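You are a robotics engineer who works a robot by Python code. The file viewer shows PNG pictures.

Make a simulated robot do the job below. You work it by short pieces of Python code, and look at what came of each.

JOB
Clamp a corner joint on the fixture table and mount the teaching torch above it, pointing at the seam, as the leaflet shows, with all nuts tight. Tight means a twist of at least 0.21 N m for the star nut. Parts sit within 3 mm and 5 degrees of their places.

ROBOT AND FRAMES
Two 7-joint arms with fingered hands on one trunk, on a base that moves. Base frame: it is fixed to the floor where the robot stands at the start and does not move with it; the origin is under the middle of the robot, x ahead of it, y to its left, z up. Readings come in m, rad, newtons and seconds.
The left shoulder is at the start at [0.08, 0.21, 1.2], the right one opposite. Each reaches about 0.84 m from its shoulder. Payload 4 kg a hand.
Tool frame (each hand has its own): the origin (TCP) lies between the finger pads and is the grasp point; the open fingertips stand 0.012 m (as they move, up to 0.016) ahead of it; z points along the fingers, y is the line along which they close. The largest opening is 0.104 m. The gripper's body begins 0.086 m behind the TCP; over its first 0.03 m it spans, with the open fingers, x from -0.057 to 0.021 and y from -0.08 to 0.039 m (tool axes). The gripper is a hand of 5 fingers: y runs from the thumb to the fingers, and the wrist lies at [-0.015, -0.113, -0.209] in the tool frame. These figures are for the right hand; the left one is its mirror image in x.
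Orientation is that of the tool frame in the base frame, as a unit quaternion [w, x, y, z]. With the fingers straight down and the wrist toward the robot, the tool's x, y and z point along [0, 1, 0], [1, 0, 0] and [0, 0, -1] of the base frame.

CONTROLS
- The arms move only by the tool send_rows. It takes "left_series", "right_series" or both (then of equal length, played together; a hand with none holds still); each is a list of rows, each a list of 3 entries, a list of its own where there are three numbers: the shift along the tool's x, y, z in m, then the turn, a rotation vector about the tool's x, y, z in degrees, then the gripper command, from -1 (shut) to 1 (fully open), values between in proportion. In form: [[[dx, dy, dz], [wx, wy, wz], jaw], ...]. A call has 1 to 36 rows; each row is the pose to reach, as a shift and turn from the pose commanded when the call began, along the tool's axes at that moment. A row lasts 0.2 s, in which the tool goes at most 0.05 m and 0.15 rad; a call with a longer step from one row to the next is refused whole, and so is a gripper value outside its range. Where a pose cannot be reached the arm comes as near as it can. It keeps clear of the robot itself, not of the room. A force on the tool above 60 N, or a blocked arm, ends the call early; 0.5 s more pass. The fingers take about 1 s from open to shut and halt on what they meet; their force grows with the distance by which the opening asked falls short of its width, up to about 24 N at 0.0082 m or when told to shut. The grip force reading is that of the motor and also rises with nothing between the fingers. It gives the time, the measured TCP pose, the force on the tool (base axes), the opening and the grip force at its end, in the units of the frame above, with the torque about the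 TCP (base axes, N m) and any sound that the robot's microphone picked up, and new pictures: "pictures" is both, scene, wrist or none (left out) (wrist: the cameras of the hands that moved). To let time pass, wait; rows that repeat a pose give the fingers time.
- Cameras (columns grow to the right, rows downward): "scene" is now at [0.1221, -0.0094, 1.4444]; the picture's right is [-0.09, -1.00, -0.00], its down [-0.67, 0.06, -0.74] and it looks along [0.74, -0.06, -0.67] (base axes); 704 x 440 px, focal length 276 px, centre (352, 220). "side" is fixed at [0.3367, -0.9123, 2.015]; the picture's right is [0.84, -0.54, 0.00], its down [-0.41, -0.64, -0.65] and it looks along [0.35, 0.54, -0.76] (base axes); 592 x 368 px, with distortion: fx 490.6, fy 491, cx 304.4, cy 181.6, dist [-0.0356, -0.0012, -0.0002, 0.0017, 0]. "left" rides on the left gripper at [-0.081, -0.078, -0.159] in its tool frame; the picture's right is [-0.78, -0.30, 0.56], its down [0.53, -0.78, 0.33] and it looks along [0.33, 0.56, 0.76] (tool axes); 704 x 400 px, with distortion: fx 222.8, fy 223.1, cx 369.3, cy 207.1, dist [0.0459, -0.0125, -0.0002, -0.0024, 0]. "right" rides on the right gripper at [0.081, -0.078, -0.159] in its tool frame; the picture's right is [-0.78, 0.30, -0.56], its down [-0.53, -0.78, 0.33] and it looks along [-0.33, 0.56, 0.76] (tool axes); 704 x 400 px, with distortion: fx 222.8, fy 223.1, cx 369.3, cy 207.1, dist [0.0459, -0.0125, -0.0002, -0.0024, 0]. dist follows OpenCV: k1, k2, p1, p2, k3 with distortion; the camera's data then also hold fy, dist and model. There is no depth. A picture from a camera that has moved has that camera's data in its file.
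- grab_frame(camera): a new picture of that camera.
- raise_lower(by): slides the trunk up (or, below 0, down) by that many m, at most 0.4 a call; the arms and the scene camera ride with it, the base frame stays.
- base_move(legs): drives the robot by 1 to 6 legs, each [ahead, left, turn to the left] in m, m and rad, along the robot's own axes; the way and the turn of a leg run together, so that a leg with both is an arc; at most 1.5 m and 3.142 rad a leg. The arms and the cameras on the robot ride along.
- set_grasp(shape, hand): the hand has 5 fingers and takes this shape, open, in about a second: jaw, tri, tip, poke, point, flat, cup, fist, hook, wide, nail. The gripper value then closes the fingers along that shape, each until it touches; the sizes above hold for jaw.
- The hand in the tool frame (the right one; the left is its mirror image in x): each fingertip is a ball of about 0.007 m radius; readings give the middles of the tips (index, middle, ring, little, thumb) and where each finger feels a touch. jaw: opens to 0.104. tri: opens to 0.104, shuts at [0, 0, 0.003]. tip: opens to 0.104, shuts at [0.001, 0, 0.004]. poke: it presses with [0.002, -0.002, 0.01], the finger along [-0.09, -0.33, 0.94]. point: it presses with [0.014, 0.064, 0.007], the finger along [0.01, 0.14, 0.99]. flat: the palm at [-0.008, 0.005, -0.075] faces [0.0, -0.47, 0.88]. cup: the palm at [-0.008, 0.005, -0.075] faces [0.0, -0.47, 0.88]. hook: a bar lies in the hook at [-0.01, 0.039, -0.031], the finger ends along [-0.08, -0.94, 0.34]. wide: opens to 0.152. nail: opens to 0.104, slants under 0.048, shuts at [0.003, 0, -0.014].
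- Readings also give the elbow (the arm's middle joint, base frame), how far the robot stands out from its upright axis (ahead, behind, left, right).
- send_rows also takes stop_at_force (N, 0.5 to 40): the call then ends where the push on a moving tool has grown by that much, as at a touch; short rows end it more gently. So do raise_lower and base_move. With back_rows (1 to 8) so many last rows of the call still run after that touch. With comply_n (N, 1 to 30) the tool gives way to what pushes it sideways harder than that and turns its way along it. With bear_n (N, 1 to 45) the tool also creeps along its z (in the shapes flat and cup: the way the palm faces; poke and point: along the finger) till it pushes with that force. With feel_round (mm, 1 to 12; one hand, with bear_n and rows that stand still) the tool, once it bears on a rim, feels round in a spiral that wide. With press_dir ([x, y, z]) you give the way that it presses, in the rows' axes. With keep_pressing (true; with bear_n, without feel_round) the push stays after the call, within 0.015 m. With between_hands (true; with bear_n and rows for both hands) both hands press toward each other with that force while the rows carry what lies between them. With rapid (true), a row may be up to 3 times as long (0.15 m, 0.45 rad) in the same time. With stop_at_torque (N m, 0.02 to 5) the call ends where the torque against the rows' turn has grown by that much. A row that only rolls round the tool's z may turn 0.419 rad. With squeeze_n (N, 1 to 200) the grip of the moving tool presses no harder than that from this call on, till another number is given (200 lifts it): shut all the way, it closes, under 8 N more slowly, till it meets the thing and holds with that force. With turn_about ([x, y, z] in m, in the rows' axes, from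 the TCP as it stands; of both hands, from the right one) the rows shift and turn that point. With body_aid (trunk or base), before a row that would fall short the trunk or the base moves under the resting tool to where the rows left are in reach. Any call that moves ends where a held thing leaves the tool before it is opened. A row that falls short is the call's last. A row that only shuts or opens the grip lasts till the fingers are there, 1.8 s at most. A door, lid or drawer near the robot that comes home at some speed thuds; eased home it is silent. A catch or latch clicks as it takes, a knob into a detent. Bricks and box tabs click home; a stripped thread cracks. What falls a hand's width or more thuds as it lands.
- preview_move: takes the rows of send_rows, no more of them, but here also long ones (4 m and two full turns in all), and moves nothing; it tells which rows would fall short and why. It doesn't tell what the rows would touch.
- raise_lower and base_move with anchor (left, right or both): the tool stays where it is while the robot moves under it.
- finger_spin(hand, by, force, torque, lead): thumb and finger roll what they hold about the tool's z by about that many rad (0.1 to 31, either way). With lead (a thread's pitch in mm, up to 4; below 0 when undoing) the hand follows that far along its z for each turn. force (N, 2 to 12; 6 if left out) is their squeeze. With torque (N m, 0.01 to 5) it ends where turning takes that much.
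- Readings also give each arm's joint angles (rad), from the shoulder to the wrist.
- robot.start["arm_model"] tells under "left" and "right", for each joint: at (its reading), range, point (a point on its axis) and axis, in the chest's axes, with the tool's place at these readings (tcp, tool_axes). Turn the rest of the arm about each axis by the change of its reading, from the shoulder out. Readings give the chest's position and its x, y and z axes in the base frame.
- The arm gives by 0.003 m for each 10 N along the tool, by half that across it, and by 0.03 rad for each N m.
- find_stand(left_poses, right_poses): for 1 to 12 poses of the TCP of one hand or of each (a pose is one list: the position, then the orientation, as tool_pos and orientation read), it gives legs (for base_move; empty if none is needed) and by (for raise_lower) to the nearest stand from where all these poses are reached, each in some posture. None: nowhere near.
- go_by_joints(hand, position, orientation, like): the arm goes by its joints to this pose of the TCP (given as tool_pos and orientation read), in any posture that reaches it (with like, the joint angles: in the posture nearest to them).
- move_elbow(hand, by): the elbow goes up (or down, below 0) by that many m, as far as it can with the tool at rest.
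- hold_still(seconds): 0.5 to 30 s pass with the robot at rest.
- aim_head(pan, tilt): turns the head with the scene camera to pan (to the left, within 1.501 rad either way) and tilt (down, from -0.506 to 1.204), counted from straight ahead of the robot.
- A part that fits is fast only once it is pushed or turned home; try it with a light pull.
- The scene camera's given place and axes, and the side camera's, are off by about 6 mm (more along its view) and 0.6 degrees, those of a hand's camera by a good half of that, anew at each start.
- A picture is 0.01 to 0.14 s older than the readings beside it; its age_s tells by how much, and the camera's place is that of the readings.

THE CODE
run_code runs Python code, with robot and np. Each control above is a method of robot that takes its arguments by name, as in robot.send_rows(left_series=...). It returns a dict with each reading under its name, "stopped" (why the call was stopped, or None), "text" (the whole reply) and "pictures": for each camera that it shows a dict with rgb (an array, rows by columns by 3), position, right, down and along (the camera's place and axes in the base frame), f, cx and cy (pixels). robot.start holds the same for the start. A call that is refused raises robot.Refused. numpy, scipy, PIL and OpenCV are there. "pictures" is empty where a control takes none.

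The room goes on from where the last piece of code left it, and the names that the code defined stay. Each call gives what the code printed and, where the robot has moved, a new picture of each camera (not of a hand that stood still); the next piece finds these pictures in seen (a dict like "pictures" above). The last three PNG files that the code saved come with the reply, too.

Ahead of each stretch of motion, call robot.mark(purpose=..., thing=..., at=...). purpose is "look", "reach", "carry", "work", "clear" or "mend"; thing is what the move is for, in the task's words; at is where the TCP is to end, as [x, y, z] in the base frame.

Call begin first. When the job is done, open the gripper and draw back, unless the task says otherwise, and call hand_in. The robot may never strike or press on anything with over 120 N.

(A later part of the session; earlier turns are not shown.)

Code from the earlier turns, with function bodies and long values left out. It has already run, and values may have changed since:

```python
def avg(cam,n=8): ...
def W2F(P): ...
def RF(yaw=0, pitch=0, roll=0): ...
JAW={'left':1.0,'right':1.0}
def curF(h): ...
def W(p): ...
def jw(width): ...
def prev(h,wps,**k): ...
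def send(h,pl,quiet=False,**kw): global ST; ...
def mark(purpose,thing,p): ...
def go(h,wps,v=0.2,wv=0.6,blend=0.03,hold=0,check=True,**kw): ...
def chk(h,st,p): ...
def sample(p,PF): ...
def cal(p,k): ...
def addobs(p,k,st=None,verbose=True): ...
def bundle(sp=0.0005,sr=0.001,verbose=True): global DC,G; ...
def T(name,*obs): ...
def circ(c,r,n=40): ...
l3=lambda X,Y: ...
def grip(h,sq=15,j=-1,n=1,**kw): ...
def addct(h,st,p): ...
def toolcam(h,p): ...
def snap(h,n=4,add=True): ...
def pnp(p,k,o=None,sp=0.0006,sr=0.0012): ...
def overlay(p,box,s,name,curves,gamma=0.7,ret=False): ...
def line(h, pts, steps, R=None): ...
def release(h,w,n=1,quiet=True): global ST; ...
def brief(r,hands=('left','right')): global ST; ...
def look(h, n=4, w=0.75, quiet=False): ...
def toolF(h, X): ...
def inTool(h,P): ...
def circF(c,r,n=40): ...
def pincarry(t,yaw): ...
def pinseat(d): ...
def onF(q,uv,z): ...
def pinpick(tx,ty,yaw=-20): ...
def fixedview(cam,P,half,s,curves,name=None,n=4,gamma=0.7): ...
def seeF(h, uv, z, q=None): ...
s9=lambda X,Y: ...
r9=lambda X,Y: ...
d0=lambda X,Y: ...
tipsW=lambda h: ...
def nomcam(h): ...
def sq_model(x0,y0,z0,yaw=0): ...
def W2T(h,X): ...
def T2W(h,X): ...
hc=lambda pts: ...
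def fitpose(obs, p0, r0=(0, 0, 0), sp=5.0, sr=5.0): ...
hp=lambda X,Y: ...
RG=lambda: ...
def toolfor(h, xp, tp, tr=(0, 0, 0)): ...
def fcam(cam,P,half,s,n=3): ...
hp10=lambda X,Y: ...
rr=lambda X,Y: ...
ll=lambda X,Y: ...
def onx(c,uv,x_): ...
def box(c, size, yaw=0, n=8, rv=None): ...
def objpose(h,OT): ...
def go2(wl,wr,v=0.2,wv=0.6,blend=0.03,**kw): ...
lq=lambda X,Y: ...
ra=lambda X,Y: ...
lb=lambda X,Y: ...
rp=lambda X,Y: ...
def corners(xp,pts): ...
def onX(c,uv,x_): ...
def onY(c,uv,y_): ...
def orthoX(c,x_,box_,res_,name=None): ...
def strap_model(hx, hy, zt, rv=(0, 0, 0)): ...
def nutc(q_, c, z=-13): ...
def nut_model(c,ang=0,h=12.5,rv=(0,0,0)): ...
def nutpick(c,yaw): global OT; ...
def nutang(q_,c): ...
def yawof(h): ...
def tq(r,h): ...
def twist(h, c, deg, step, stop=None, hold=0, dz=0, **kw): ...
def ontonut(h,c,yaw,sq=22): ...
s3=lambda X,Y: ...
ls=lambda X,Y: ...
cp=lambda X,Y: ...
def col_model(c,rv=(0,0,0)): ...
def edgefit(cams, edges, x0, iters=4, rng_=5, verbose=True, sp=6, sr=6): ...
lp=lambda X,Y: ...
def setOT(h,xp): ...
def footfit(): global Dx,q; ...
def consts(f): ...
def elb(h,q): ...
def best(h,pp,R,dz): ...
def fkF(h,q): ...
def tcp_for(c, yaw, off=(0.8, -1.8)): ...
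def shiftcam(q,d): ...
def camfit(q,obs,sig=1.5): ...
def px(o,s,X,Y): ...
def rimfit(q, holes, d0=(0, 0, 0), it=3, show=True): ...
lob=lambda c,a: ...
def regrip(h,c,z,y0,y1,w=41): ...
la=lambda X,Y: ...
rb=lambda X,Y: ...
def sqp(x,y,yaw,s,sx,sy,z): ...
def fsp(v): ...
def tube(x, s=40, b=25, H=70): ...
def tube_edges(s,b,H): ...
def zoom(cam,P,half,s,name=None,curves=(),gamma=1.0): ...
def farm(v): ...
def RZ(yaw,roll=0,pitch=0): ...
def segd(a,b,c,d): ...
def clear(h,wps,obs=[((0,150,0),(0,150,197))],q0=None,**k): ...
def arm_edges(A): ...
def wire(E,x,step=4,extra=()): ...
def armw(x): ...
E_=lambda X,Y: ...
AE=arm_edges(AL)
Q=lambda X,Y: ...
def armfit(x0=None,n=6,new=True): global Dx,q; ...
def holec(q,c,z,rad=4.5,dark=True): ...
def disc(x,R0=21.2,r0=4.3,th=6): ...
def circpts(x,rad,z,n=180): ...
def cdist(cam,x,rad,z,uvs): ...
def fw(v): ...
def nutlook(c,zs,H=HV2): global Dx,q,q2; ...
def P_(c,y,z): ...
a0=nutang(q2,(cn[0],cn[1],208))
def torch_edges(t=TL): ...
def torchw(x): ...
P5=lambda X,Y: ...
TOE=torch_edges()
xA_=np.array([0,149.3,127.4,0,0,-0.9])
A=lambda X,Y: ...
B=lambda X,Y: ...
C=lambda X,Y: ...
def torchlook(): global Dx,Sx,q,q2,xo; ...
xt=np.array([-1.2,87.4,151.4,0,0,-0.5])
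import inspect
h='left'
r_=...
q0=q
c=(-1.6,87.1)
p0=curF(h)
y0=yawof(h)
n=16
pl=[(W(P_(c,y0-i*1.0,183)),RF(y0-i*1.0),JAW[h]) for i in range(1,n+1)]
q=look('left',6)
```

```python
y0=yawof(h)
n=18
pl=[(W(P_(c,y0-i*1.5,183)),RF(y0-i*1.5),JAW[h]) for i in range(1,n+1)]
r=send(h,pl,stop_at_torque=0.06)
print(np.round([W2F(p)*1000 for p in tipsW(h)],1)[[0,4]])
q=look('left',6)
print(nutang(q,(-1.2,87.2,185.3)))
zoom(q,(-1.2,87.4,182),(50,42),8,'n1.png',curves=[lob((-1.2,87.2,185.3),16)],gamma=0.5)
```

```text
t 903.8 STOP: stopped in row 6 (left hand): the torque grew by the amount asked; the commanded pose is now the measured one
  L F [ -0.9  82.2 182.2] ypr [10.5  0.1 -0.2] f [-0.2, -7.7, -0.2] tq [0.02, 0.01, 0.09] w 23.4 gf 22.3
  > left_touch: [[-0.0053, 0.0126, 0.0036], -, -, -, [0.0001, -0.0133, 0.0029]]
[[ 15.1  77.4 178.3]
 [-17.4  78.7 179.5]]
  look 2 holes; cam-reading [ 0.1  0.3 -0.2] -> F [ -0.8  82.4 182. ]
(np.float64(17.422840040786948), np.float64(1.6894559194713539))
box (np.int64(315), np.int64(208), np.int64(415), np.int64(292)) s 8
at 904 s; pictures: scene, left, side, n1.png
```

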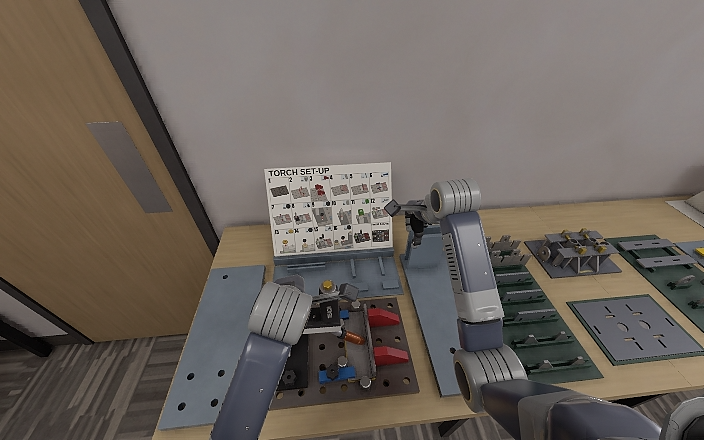

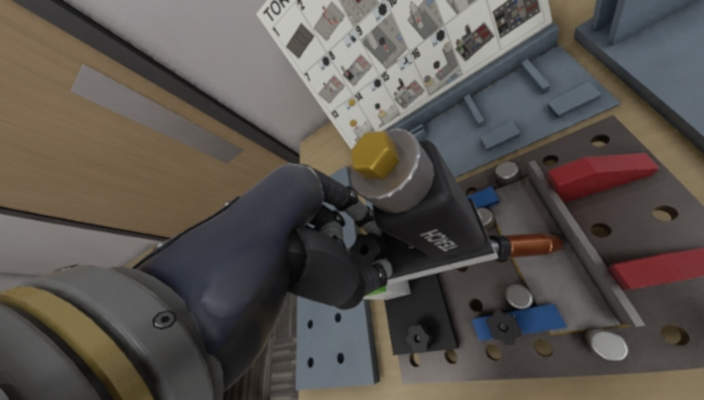

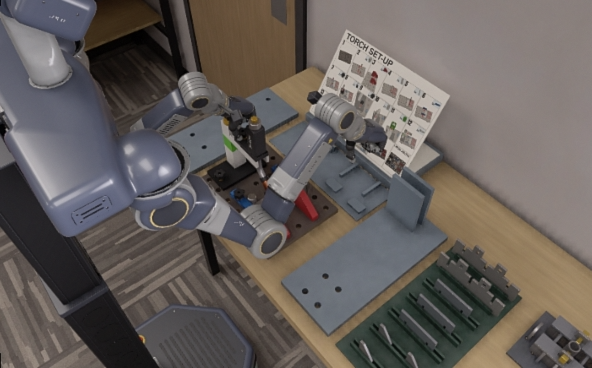

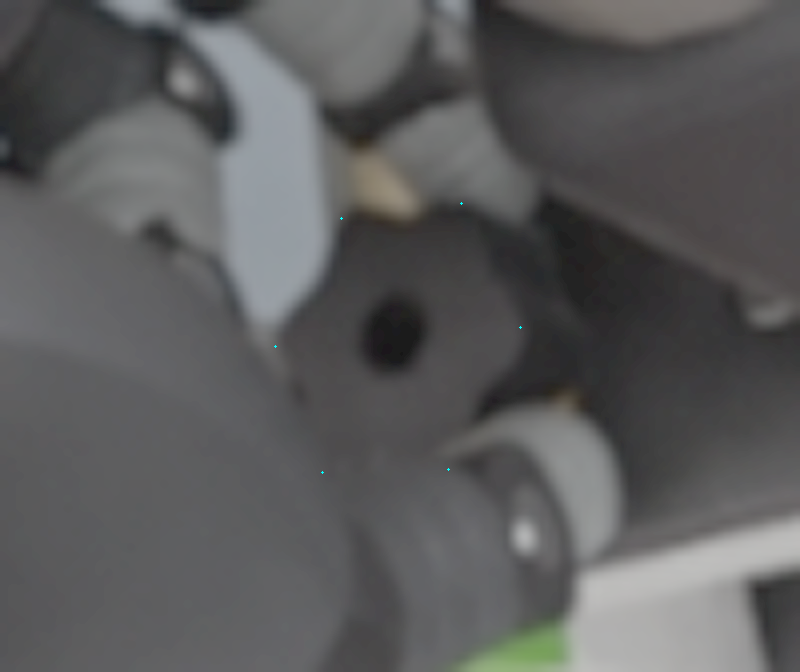

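```python
mark('clear','star nut',(-30,330,250))
r=release(h,48,quiet=False)
wl=[((-1,88,205),RF(6),jw(48)),((-2,95,248),RF(3),jw(48))]
r=go(h,wl,v=0.09,blend=0.012)
q=look('left',8)
print(nutang(q,(-1.2,87.2,185.3)),nutc(q,(-1,87),185.3))
zoom(q,(-1.2,60,182),(90,70),5,'n1.png',curves=[lob((-1.2,87.2,185.3),16)],gamma=0.5)
```

```text
t 906.9
  L F [ -1.3  82.4 182.7] ypr [10.5  0.2 -0.1] f [-0.3, -0.3, 0.6] tq [-0.02, -0.02, 0.02] w 50.0 gf 0.1
t 908.5
  L F [ -0.1  99.2 247.8] ypr [3.1 0.  0.2] f [-0.1, -0.4, 0.2] tq [-0.01, 0.01, -0.02] w 50.0 gf 0.0
  look 4 holes; cam-reading [-0.1 -1.1  0.3] -> F [ -0.2  98.3 248. ]
(np.float64(-10.747591058286217), np.float64(2.5588547459866686)) [ 0.7214 87.6104]
box (np.int64(347), np.int64(175), np.int64(527), np.int64(315)) s 5
at 909 s; pictures: scene, left, side, n1.png
```

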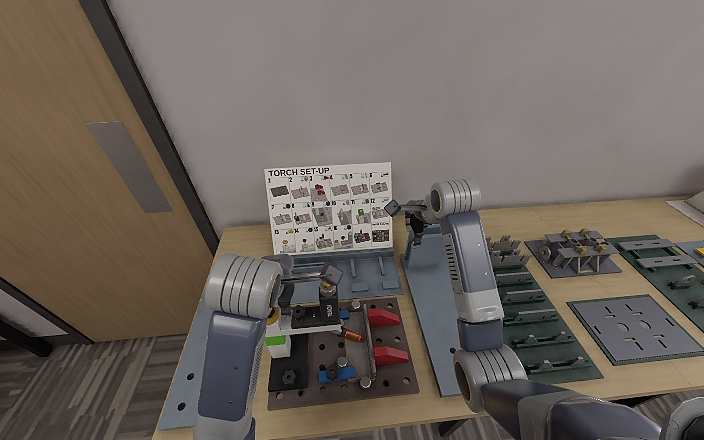

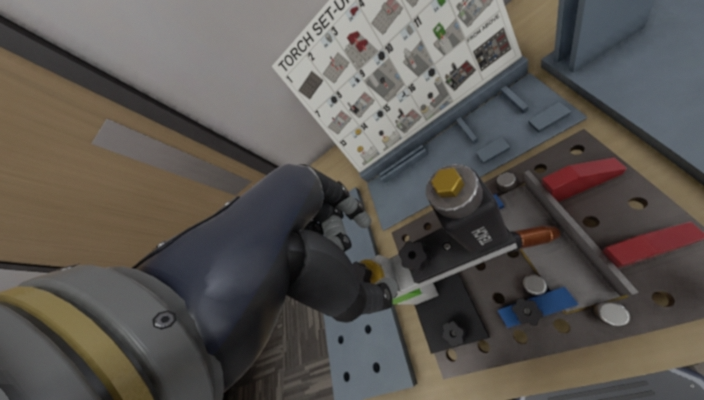

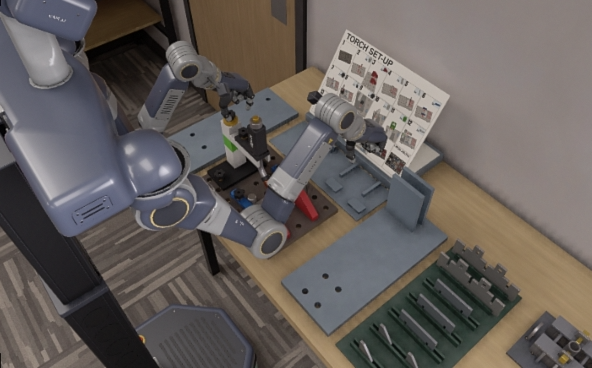

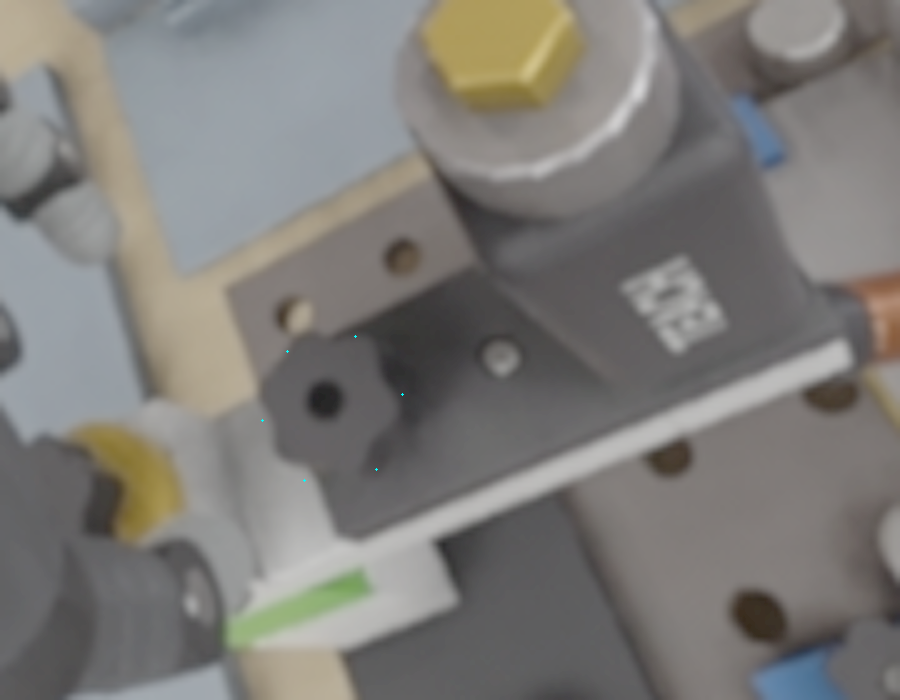

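```python
from PIL import Image
def rect(q_,c,z,half=24,s=14,g=0.5):
    gx=np.arange(half,-half,-1/s); X,Y=np.meshgrid(gx,gx,indexing='ij')
    v=sample(q_,np.stack([X+c[0],Y+c[1],0*X+z],-1)/1000.)
    v=np.nan_to_num(v); return (255*(np.clip(v/255,0,1))**g).astype(np.uint8)
qn=look('left',12)
cn=nutc(qn,(-1,87),185.3); print(cn)
a=rect(qn,cn,185.3); b=rect(q0,nutc(q0,(-1,87),185.3),185.3)
Image.fromarray(np.hstack([a,b])).save('n1.png')
print(nutang(qn,(cn[0],cn[1],185.3)))
```

```text
look 4 holes; cam-reading [-0.  -0.3  0.1] -> F [ -0.3  98.1 248.1]
[ 0.6953 87.5919]
(np.float64(-3.9515020618150523), np.float64(4.401619675460863))
at 909 s; pictures: n1.png
```

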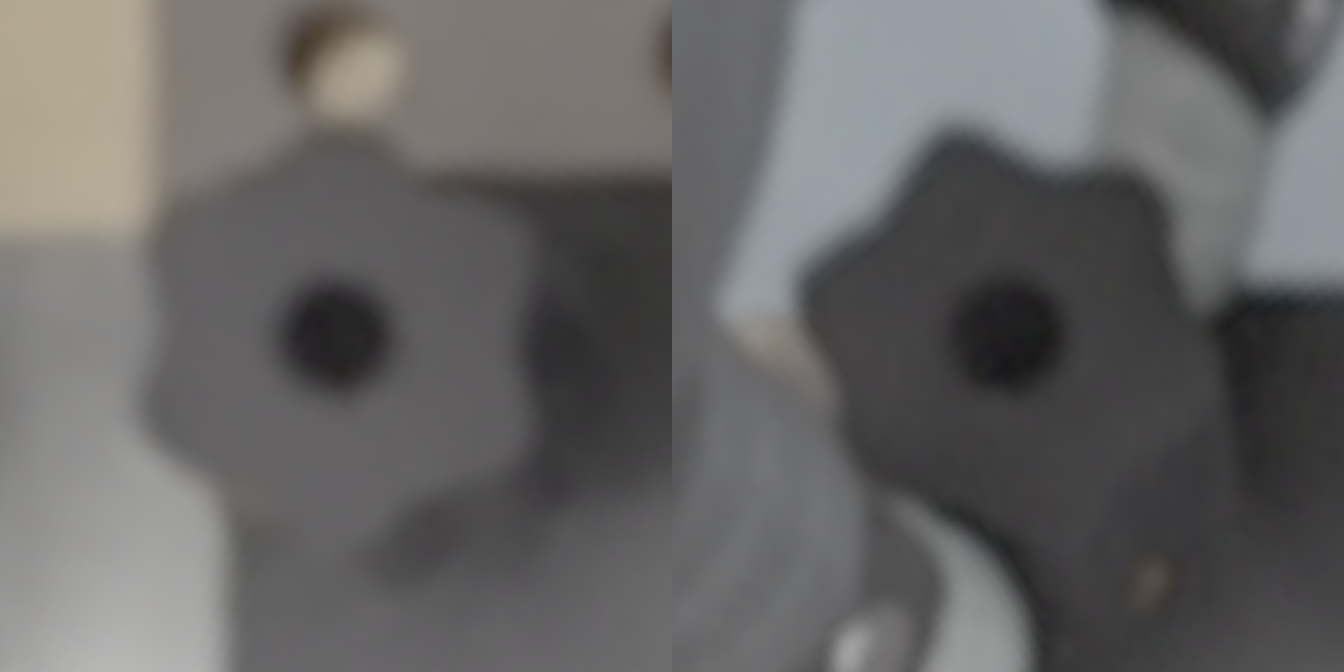

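```python
c=(0.3,87.5)
mark('mend','star nut',P_(c,27,183))
r=go(h,[(P_(c,15,228),RF(15),jw(44)),(P_(c,22,206),RF(22),jw(41))],v=0.07,wv=0.5,blend=0.01)
qn=look('left',10)
cn=nutc(qn,c,185.3); print(cn, nutang(qn,(cn[0],cn[1],185.3)))
Image.fromarray(rect(qn,cn,185.3)).save('n1.png')
```

```text
t 910.2
  L F [ -0.5  86.8 205.9] ypr [21.7 -0.4  0.2] f [0.2, -0.4, 0.0] tq [-0.01, 0.02, 0.0] w 41.2 gf 0.0
  look 2 holes; cam-reading [ 1.6  0.9 -0.8] -> F [  0.8  87.4 205.3]
[ 0.9651 87.3957] (np.float64(-11.475391297486548), np.float64(1.870292003937905))
at 910 s; pictures: scene, left, side, n1.png
```

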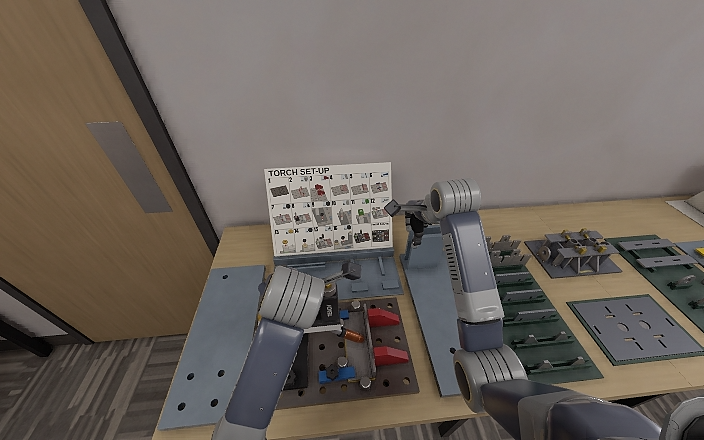

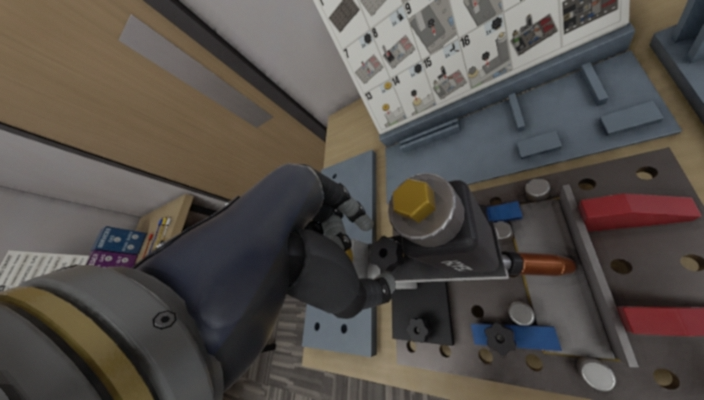

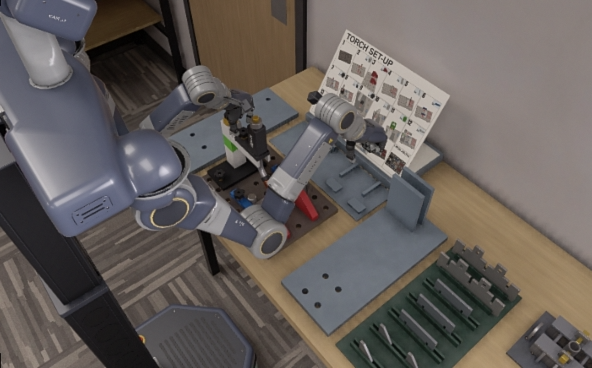

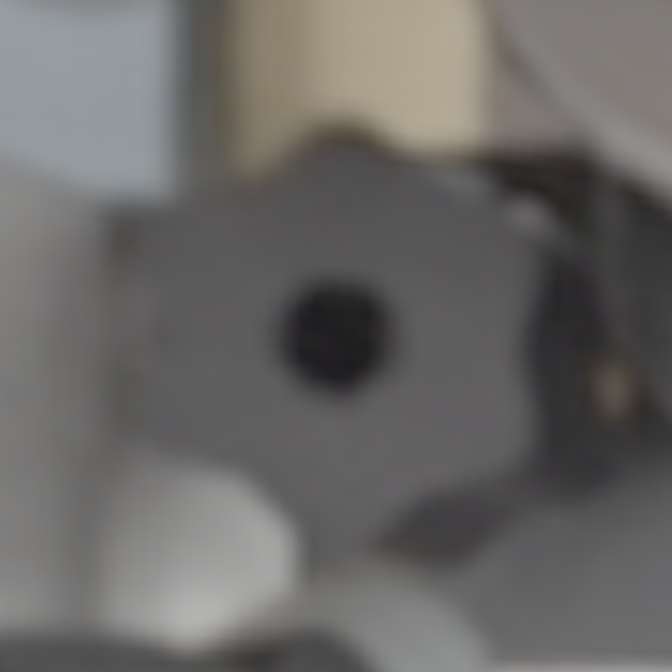

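```python
c=(0.8,87.5)
r=go(h,[((0.4,88.9,183),RF(28),jw(41))],v=0.04,wv=0.4)
r=grip(h,22,n=2)
def tl():
    t_=np.array([W2F(p)*1000 for p in tipsW(h)])[[0,4]]; d=t_[0,:2]-t_[1,:2]; u=d/np.linalg.norm(d); m_=t_.mean(0)[:2]-np.array(c)
    return 'line %.1f off %.1f len %.1f'%(np.degrees(np.arctan2(d[1],d[0])),u[0]*m_[1]-u[1]*m_[0],np.linalg.norm(d)), u[0]*m_[1]-u[1]*m_[0]
print(tl()[0])
tq0=r['left_wrist_torque'][2]
r=twist(h,c,-22,1.5,stop=max(0.05,0.28-tq0)); print(tl()[0])
done=bool(r['stopped']) or r['left_wrist_torque'][2]>=0.265 or abs(tl()[1])>4
if done: r=release(h,44,quiet=False)
qn=look('left',6)
cn=nutc(qn,c,185.3); print(cn, nutang(qn,(cn[0],cn[1],185.3)),done)
Image.fromarray(rect(qn,cn,185.3)).save('n1.png')
```

```text
t 911.5
  L F [ -0.5  88.2 182.5] ypr [28.   0.6 -0.1] f [-0.2, -0.6, 1.5] tq [0.01, -0.02, 0.0] w 40.9 gf 0.1
t 913.2
  L F [ -0.5  90.3 182.8] ypr [28.1  0.6 -0.1] f [-0.3, 1.7, 0.3] tq [0.0, -0.04, 0.08] w 23.7 gf 22.0
  > left_touch: [[-0.0021, 0.0147, 0.0048], -, -, -, [-0.0015, -0.0143, 0.0027]]
  tips [[-2.2, 18.9, 4.4], [9.3, -3.7, -55.0], [0.5, -18.9, 2.6]]
line 24.0 off 2.2 len 37.9
t 916.6
  L F [  0.5  90.9 184. ] ypr [ 6.4  0.3 -0.4] f [-0.4, 2.0, 0.5] tq [0.09, -0.04, 0.14] w 22.7 gf 21.6
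  > left_touch: [[-0.0014, 0.0142, 0.0039], -, -, -, [-0.0028, -0.0143, 0.0032]]
line 6.7 off 1.0 len 38.1
  look 0 holes; cam-reading [ 0.2 -1.2  0.2] -> F [  0.6  90.2 184.1]
[ 1.1076 87.1728] (np.float64(-16.782794357780144), np.float64(4.6859250772238035)) False
at 917 s; pictures: scene, left, side, n1.png
```

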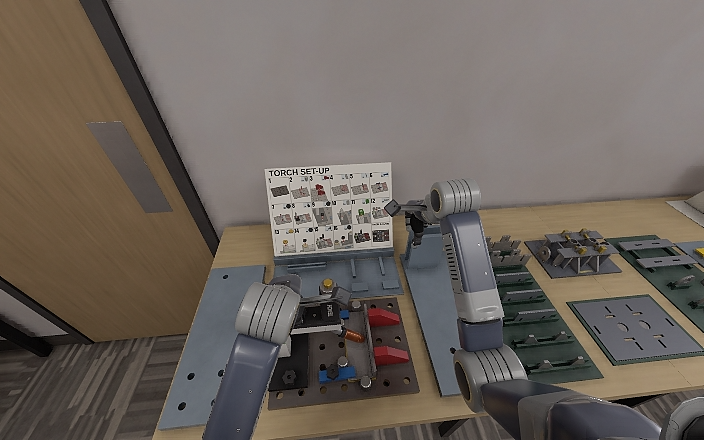

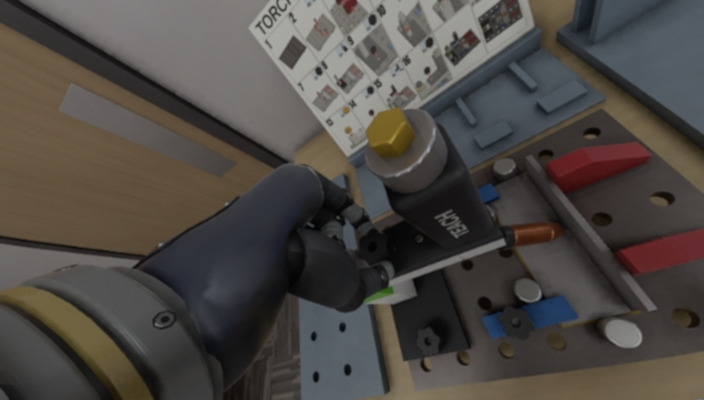

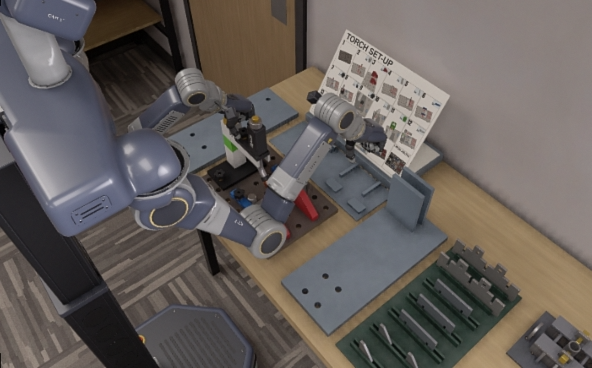

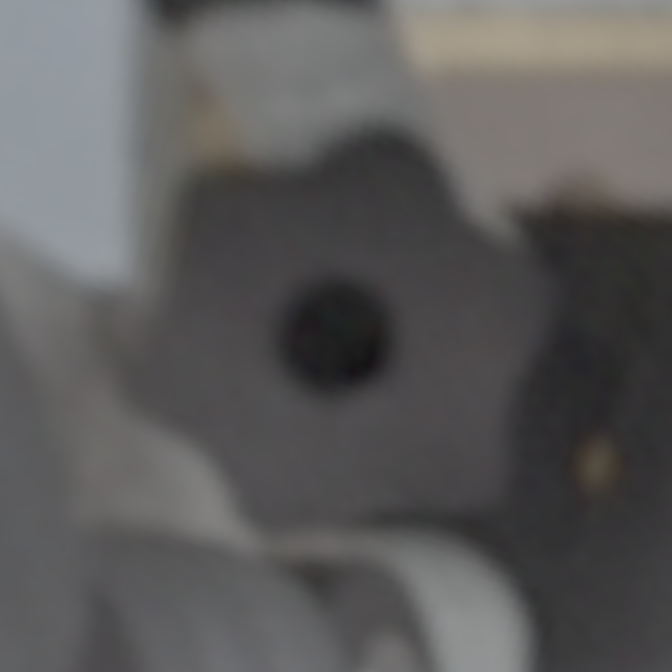

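```python
c=(0.9,87.4)
r=twist(h,c,-24,1.5,stop=0.14); print(tl()[0])
done=bool(r['stopped']) or r['left_wrist_torque'][2]>=0.265 or abs(tl()[1])>4
if not done:
    r=twist(h,c,-13,1.3,stop=max(0.04,0.29-r['left_wrist_torque'][2])); print(tl()[0])
r=release(h,44,quiet=False)
qn=look('left',8)
cn=nutc(qn,c,185.3); print(cn, nutang(qn,(cn[0],cn[1],185.3)),done)
Image.fromarray(rect(qn,cn,185.3)).save('n1.png')
```

```text
t 920.2
  L F [  2.3  89.  182.7] ypr [-17.2   0.2  -0.3] f [-1.1, 2.3, -0.4] tq [-0.01, -0.02, 0.26] w 22.1 gf 21.9
  > left_touch: [[0.0004, 0.0146, 0.0039], -, -, -, [-0.0019, -0.0155, 0.0035]]
line -15.0 off 1.2 len 36.6
t 923.0 STOP: stopped in row 7 (left hand): the torque grew by the amount asked; the commanded pose is now the measured one
  L F [ -0.   89.1 182.1] ypr [-24.6  -0.2  -0.3] f [-1.8, -0.1, 0.3] tq [0.0, -0.01, 0.23] w 22.0 gf 21.4
  > left_touch: [[0.0002, 0.0137, 0.0039], -, -, -, [0.0, -0.0157, 0.0029]]
line -22.9 off 0.7 len 37.5
t 924.5
  L F [  0.3  89.1 182. ] ypr [-25.2  -0.1  -0.3] f [-0.2, -0.5, 0.2] tq [-0.02, 0.0, 0.0] w 44.0 gf 0.1
  look 3 holes; cam-reading [ 1.7 -0.8  1.6] -> F [  1.5  88.4 183.2]
[ 0.6877 87.5572] (np.float64(16.121015218870713), np.float64(2.8971639163012957)) False
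at 925 s; pictures: scene, left, side, n1.png
```

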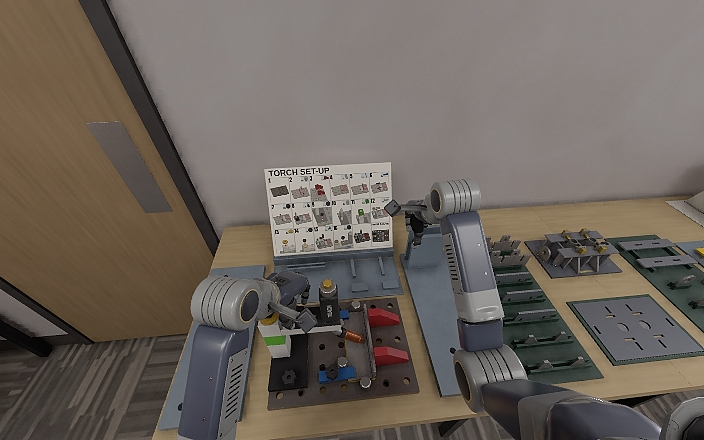

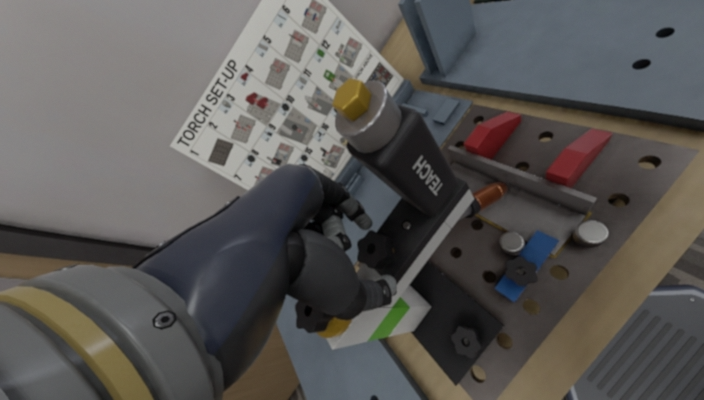

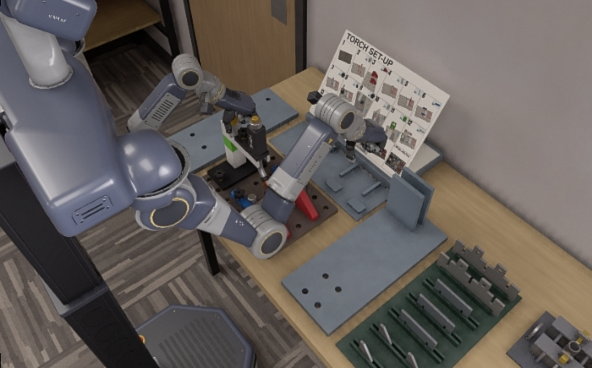

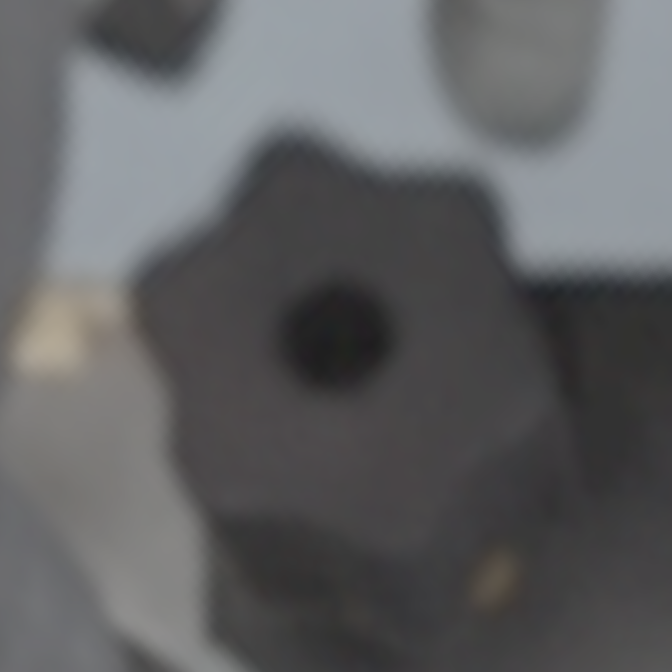

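```python
mark('clear','star nut',(-2,97,250))
r=go(h,[((0.8,88.5,208),RF(-20),jw(48)),((-2,97,250),RF(0),jw(48))],v=0.09,wv=0.6,blend=0.012)
qn=look('left',12)
cn=nutc(qn,c,185.3); print(cn, nutang(qn,(cn[0],cn[1],185.3)))
Image.fromarray(rect(qn,cn,185.3)).save('n1.png')
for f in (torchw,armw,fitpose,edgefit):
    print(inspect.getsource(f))
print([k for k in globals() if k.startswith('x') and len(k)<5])
```

```text
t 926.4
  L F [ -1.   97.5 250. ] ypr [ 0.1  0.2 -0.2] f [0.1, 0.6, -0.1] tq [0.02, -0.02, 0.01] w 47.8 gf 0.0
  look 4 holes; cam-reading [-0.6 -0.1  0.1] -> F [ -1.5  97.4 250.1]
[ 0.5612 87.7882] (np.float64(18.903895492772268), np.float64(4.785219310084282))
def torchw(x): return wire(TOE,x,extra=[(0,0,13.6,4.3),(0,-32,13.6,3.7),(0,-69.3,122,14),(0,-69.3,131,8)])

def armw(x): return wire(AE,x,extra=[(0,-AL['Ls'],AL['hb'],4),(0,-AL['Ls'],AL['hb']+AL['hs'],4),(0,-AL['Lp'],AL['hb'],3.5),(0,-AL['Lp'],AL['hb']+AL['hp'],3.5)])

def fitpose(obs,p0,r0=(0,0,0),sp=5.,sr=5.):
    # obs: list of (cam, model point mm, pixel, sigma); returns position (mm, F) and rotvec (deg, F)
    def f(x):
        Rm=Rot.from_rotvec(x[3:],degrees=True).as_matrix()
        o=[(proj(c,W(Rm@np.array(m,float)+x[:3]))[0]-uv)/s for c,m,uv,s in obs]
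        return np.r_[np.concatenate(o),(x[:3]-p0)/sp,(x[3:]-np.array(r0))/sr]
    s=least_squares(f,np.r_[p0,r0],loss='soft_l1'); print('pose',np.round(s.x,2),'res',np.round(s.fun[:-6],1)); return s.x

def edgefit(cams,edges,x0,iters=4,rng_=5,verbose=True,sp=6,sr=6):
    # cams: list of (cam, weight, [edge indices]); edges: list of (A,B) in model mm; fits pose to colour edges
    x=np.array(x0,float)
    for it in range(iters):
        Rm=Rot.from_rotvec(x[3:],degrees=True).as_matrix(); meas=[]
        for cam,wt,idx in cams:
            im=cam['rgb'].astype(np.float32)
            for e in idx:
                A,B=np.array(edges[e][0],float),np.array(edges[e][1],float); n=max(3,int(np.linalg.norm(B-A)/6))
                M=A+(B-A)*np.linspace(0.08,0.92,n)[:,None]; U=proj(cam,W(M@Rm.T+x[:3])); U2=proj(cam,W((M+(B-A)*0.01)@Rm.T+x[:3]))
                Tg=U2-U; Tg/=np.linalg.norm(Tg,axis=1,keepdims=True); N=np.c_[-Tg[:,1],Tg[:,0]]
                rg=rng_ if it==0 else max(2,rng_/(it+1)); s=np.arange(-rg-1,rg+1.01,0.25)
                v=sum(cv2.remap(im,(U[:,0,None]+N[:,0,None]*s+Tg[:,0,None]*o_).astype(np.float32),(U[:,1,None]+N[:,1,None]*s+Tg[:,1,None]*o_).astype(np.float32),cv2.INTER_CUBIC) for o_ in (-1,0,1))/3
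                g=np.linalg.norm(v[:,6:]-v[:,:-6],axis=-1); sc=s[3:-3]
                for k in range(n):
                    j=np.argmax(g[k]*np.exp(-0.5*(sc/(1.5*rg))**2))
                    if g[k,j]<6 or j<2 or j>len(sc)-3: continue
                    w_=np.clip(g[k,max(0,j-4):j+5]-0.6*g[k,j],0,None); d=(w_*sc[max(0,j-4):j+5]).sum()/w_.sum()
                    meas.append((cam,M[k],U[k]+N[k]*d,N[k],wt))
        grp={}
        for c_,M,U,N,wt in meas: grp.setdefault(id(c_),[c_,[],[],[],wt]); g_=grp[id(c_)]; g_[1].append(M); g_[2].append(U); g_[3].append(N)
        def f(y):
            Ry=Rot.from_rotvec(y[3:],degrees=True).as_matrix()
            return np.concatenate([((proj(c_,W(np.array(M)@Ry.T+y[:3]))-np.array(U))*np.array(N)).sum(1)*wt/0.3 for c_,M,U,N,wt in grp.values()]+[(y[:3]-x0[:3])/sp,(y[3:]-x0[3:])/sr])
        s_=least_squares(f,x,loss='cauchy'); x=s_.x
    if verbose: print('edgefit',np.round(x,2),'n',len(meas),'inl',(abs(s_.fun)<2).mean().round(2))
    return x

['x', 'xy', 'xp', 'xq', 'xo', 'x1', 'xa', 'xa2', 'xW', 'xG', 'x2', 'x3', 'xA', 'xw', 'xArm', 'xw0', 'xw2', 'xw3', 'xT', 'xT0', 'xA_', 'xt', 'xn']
at 926 s; pictures: scene, left, side, n1.png
```

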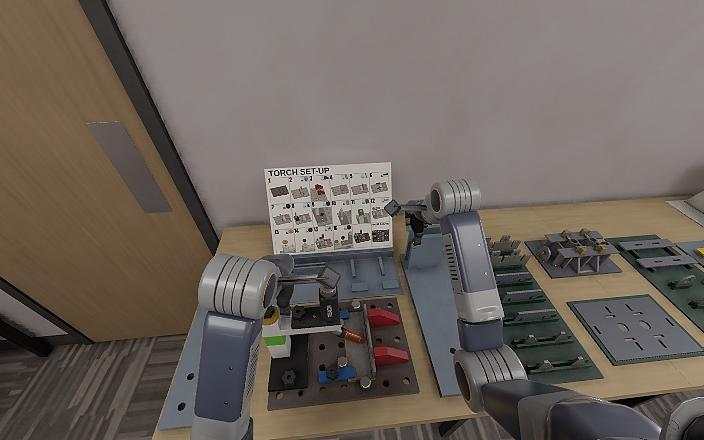

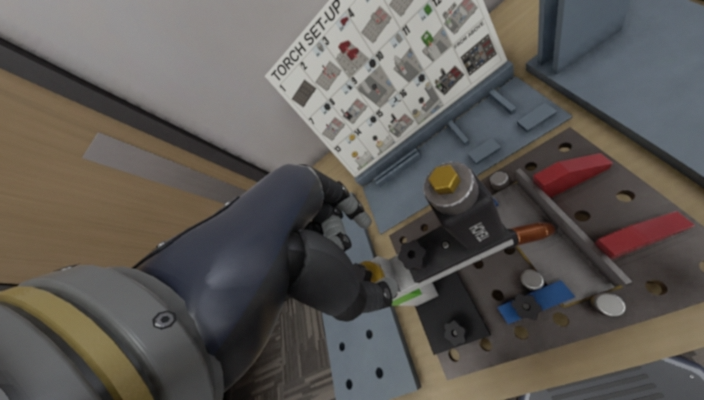

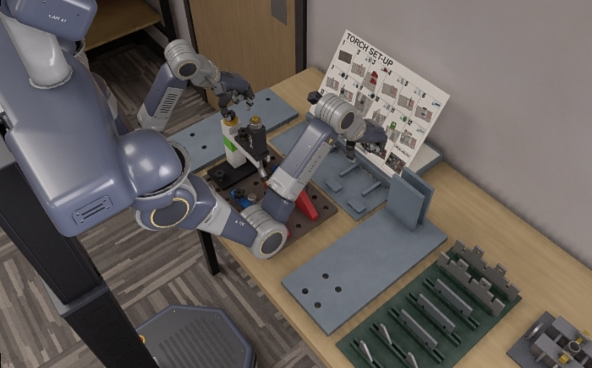

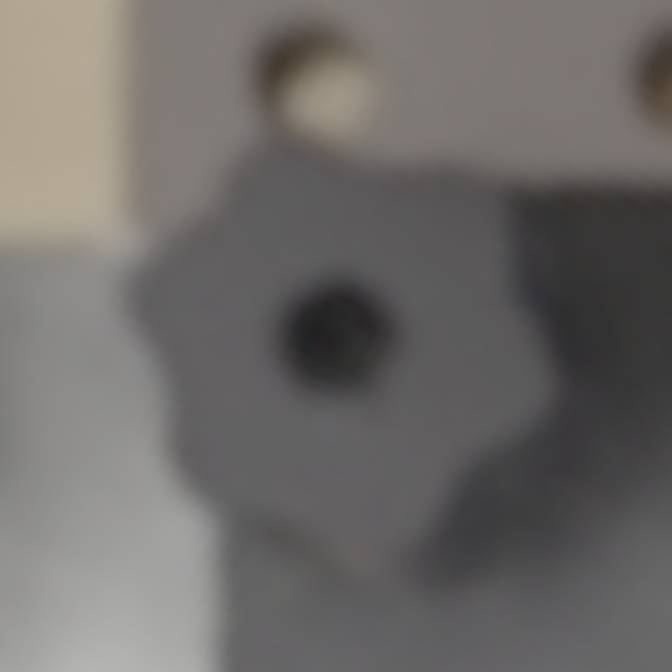

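```python
print(np.round(xt,2),np.round(xA_,2),len(TOE),len(AE))
for i,e in enumerate(TOE): print(i,e)
xt2=np.array(xt,float); xt2[0]=0.6; xt2[5]=0
zoom(qn,(0,20,150),(130,90),4,'n1.png',curves=torchw(xt2),gamma=0.6)
qS=cal(avg('scene',8),'S'); qD=cal(avg('side',8),'D')
```

```text
[ -1.2  87.4 151.4   0.    0.   -0.5] [  0.  149.3 127.4   0.    0.   -0.9] 15 25
0 ((18.5, 16.3, 13.6), (18.5, -48, 13.6))
1 ((-18.5, 16.3, 13.6), (18.5, 16.3, 13.6))
2 ((-18.5, 16.3, 13.6), (-18.5, -88, 13.6))
3 ((-18.5, 16.3, 0), (-18.5, -88, 0))
4 ((-18.5, 16.3, 0), (18.5, 16.3, 0))
5 ((-18.5, 16.3, 0), (-18.5, 16.3, 13.6))
6 ((18.5, 16.3, 0), (18.5, 16.3, 13.6))
7 ((-18.5, -88, 0), (-18.5, -88, 13.6))
8 ((-18.5, -88, 0), (18.5, -88, 0))
9 ((18.5, -88, 0), (18.5, -88, 13.6))
10 ((17, -52.3, 13.6), (17, -52.3, 102))
11 ((-17, -52.3, 13.6), (-17, -52.3, 102))
12 ((-17, -86.3, 13.6), (-17, -86.3, 102))
13 ((17, -86.3, 13.6), (17, -86.3, 102))
14 ((0, -97, -82), (0, -143, -130))
box (np.int64(348), np.int64(140), np.int64(608), np.int64(320)) s 4
at 926 s; pictures: n1.png
```

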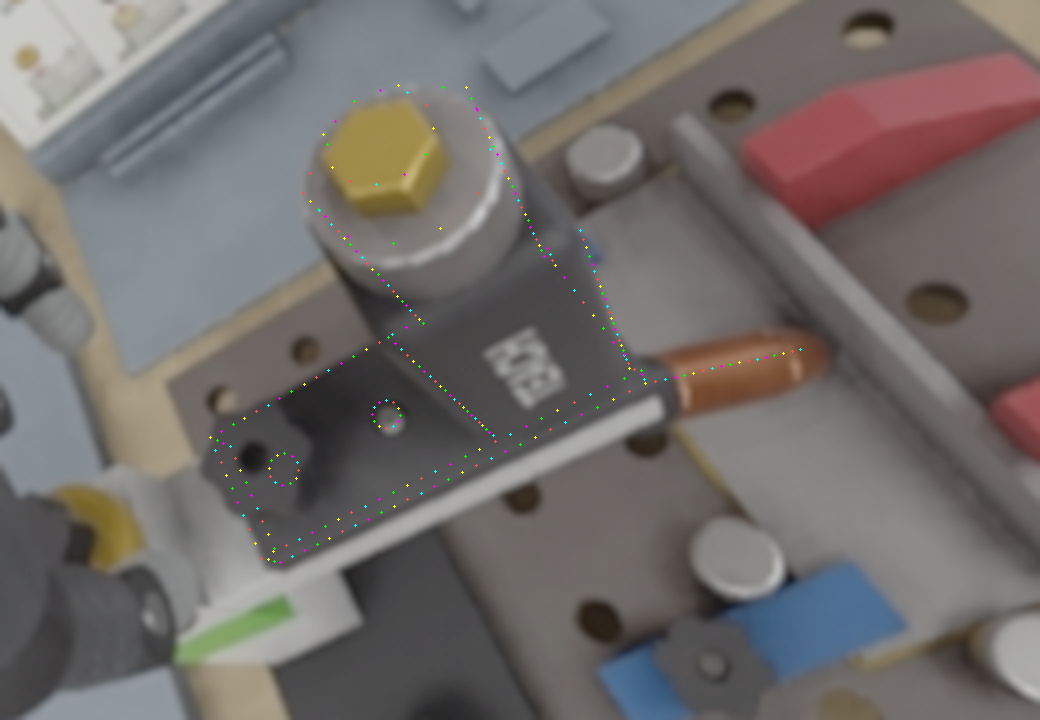

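```python
import linecache
ks=[k for k in linecache.cache if not k.startswith('/')]
print(len(ks),ks[:3],ks[-3:])
hits=[k for k in ks if any('twist(' in l for l in linecache.cache[k][2])]
print(hits)
```

```text
230 ['code0', 'code1', 'code2'] ['code227', 'code228', 'code229']
['code84', 'code90', 'code124', 'code125', 'code176', 'code178', 'code181', 'code213', 'code214', 'code225', 'code226', 'code229']
at 926 s; pictures: none, as the robot has not moved
```

```python
def lastset(name):
    import re
    out=[]
    for i in range(0,240):
        k='code%d'%i
        if k in linecache.cache and re.search(r'(?<![\w.])'+name+r'(,\w+)?\s*=(?!=)',''.join(linecache.cache[k][2])): out.append(i)
    return out[-3:]
pics={k:v for k,v in globals().items() if isinstance(v,dict) and 'rgb' in v and 'position' in v}
for k,v in pics.items():
    print(k,lastset(k),v['rgb'].shape,np.round(W2F(v['position'])*1000))
print('a0',a0,lastset('a0'))
```

```text
S0 [2] (440, 704, 3) [-601.  158.  540.]
D0 [2] (368, 592, 3) [-485. -763. 1110.]
L0 [2] (400, 704, 3) [-216.  135.  455.]
S [17, 44] (440, 704, 3) [-604.  170.  543.]
D [17, 31, 44] (368, 592, 3) [-486. -763. 1111.]
Rr [6, 17, 44] (400, 704, 3) [-351. -156.  334.]
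S1 [9, 126] (440, 704, 3) [-312.    5.  728.]
L1 [9] (400, 704, 3) [ 78.   9. 535.]
R1 [9] (400, 704, 3) [ -22. -294.  416.]
L2 [11] (400, 704, 3) [166. 105. 314.]
L2d [12] (400, 704, 3) [166. 105. 314.]
L3 [15] (400, 704, 3) [-127.  257.  189.]
S3 [15, 164] (440, 704, 3) [-312.    3.  728.]
Lc [17] (400, 704, 3) [-125.  258.  186.]
L4 [18] (400, 704, 3) [-126.  259.  142.]
L5 [19] (400, 704, 3) [-12. -55. 207.]
S5 [19] (440, 704, 3) [-308.  -11.  619.]
tc [45, 48, 139] (400, 704, 3) [ -651.    94. -1060.]
Lq [20, 22] (400, 704, 3) [-185.  263.  168.]
D5 [20] (368, 592, 3) [-485. -763. 1110.]
L6 [21] (400, 704, 3) [-13. -54. 179.]
L7 [22] (400, 704, 3) [-188.  262.  172.]
S7 [22] (440, 704, 3) [-309.   -9.  619.]
D7 [22] (368, 592, 3) [-485. -763. 1110.]
q [220, 221, 222] (400, 704, 3) [-72.  15. 402.]
LSP [25] (400, 704, 3) [-113.  322.  164.]
D8 [26] (368, 592, 3) [-485. -763. 1110.]
S9 [30] (440, 704, 3) [-313.    2.  624.]
D9 [30] (368, 592, 3) [-486. -764. 1111.]
R9 [30] (400, 704, 3) [ -25. -296.  414.]
R10 [32] (400, 704, 3) [-178. -227.  207.]
Sx [195, 197, 200] (440, 704, 3) [-313.    5.  728.]
Dx [200, 201, 202] (368, 592, 3) [-486. -763. 1111.]
qR_ [65, 66, 67] (400, 704, 3) [  51. -137.  285.]
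qL_ [43] (400, 704, 3) [ 13. 164. 297.]
qU [58] (400, 704, 3) [217.  18. 174.]
qL2 [68] (400, 704, 3) [-26. 187. 303.]
qN [75] (400, 704, 3) [ -36. -217.  222.]
cam [2] (400, 704, 3) [-178. -227.  207.]
D_ [83] (368, 592, 3) [-485. -763. 1110.]
qL3 [91] (400, 704, 3) [-25. 187. 304.]
S3c [92] (440, 704, 3) [-313.    2.  623.]
qC [93] (400, 704, 3) [155. 290. 305.]
q0 [107, 139, 218] (400, 704, 3) [-105.   61.  337.]
qq [168] (400, 704, 3) [ -66. -343.  344.]
qe [109, 113] (400, 704, 3) [ -49. -321.  165.]
qT [110] (400, 704, 3) [ -66. -343.  344.]
qV [110] (400, 704, 3) [-73. 113. 426.]
DV [110] (368, 592, 3) [-486. -763. 1111.]
q2 [192, 193, 195] (400, 704, 3) [-82.  53. 404.]
qR1 [126] (400, 704, 3) [-145.  210.  184.]
qL1 [126] (400, 704, 3) [-14. 440. 266.]
D1 [126] (368, 592, 3) [-486. -763. 1111.]
qCol [134] (400, 704, 3) [-73. 190. 240.]
qG [137] (400, 704, 3) [-72. 193. 283.]
qA [140] (400, 704, 3) [164.   9. 163.]
qW [153] (400, 704, 3) [  89. -243.  254.]
S2 [153] (440, 704, 3) [-313.    2.  728.]
D2 [153] (368, 592, 3) [-486. -763. 1111.]
qT2 [164] (400, 704, 3) [  79. -233.  264.]
D3 [164] (368, 592, 3) [-486. -763. 1111.]
qL [168, 169, 183] (400, 704, 3) [-85. 292. 355.]
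qP [182] (400, 704, 3) [   0. -137.  413.]
qRef [189] (400, 704, 3) [ 196. -293.  374.]
qn [225, 226, 227] (400, 704, 3) [-77.  19. 405.]
qS [228] (440, 704, 3) [-312.    3.  728.]
qD [228] (368, 592, 3) [-486. -763. 1111.]
a0 (np.float64(-26.0452564646159), np.float64(2.208903715907695)) [174, 175, 180]
at 926 s; pictures: none, as the robot has not moved
```

```python
wl=[((-8,200,262),RF(0),jw(70)),((-30,325,265),RF(0),1.0)]
wr=[((90,-290,262),RF(0),1.0)]
print(prev('left',wl)); print(prev('right',wr))
mark('clear','star nut',(-30,325,265))
r=go2(wl,wr,v=0.16)
```

```text
8 every row is in reach
left fingertips at the last pose, as now bent (base frame): [[0.703, 0.222, 1.166], [0.667, 0.227, 1.217], [0.663, 0.243, 1.225], [0.66, 0.254, 1.232], [0.64, 0.215, 1.167]]
None
6 every row is in reach
right fingertips at the last pose, as now bent (base frame): [[0.886, -0.377, 1.163], [0.854, -0.389, 1.215], [0.853, -0.405, 1.223], [0.852, -0.417, 1.229], [0.827, -0.383, 1.164]]
None
t 928.8
  L F [-31.  325.3 263.9] ypr [-0.2  0.2 -0.2] f [-0.1, 0.1, -0.1] tq [0.0, 0.0, -0.02] w 93.8 gf 0.0
  R F [  87.9 -290.   263.3] ypr [-0.2 -0.1  0.1] f [0.2, 0.2, 0.5] tq [0.02, -0.02, 0.01] w 97.9 gf 0.0
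at 929 s; pictures: scene, right, left, side
```

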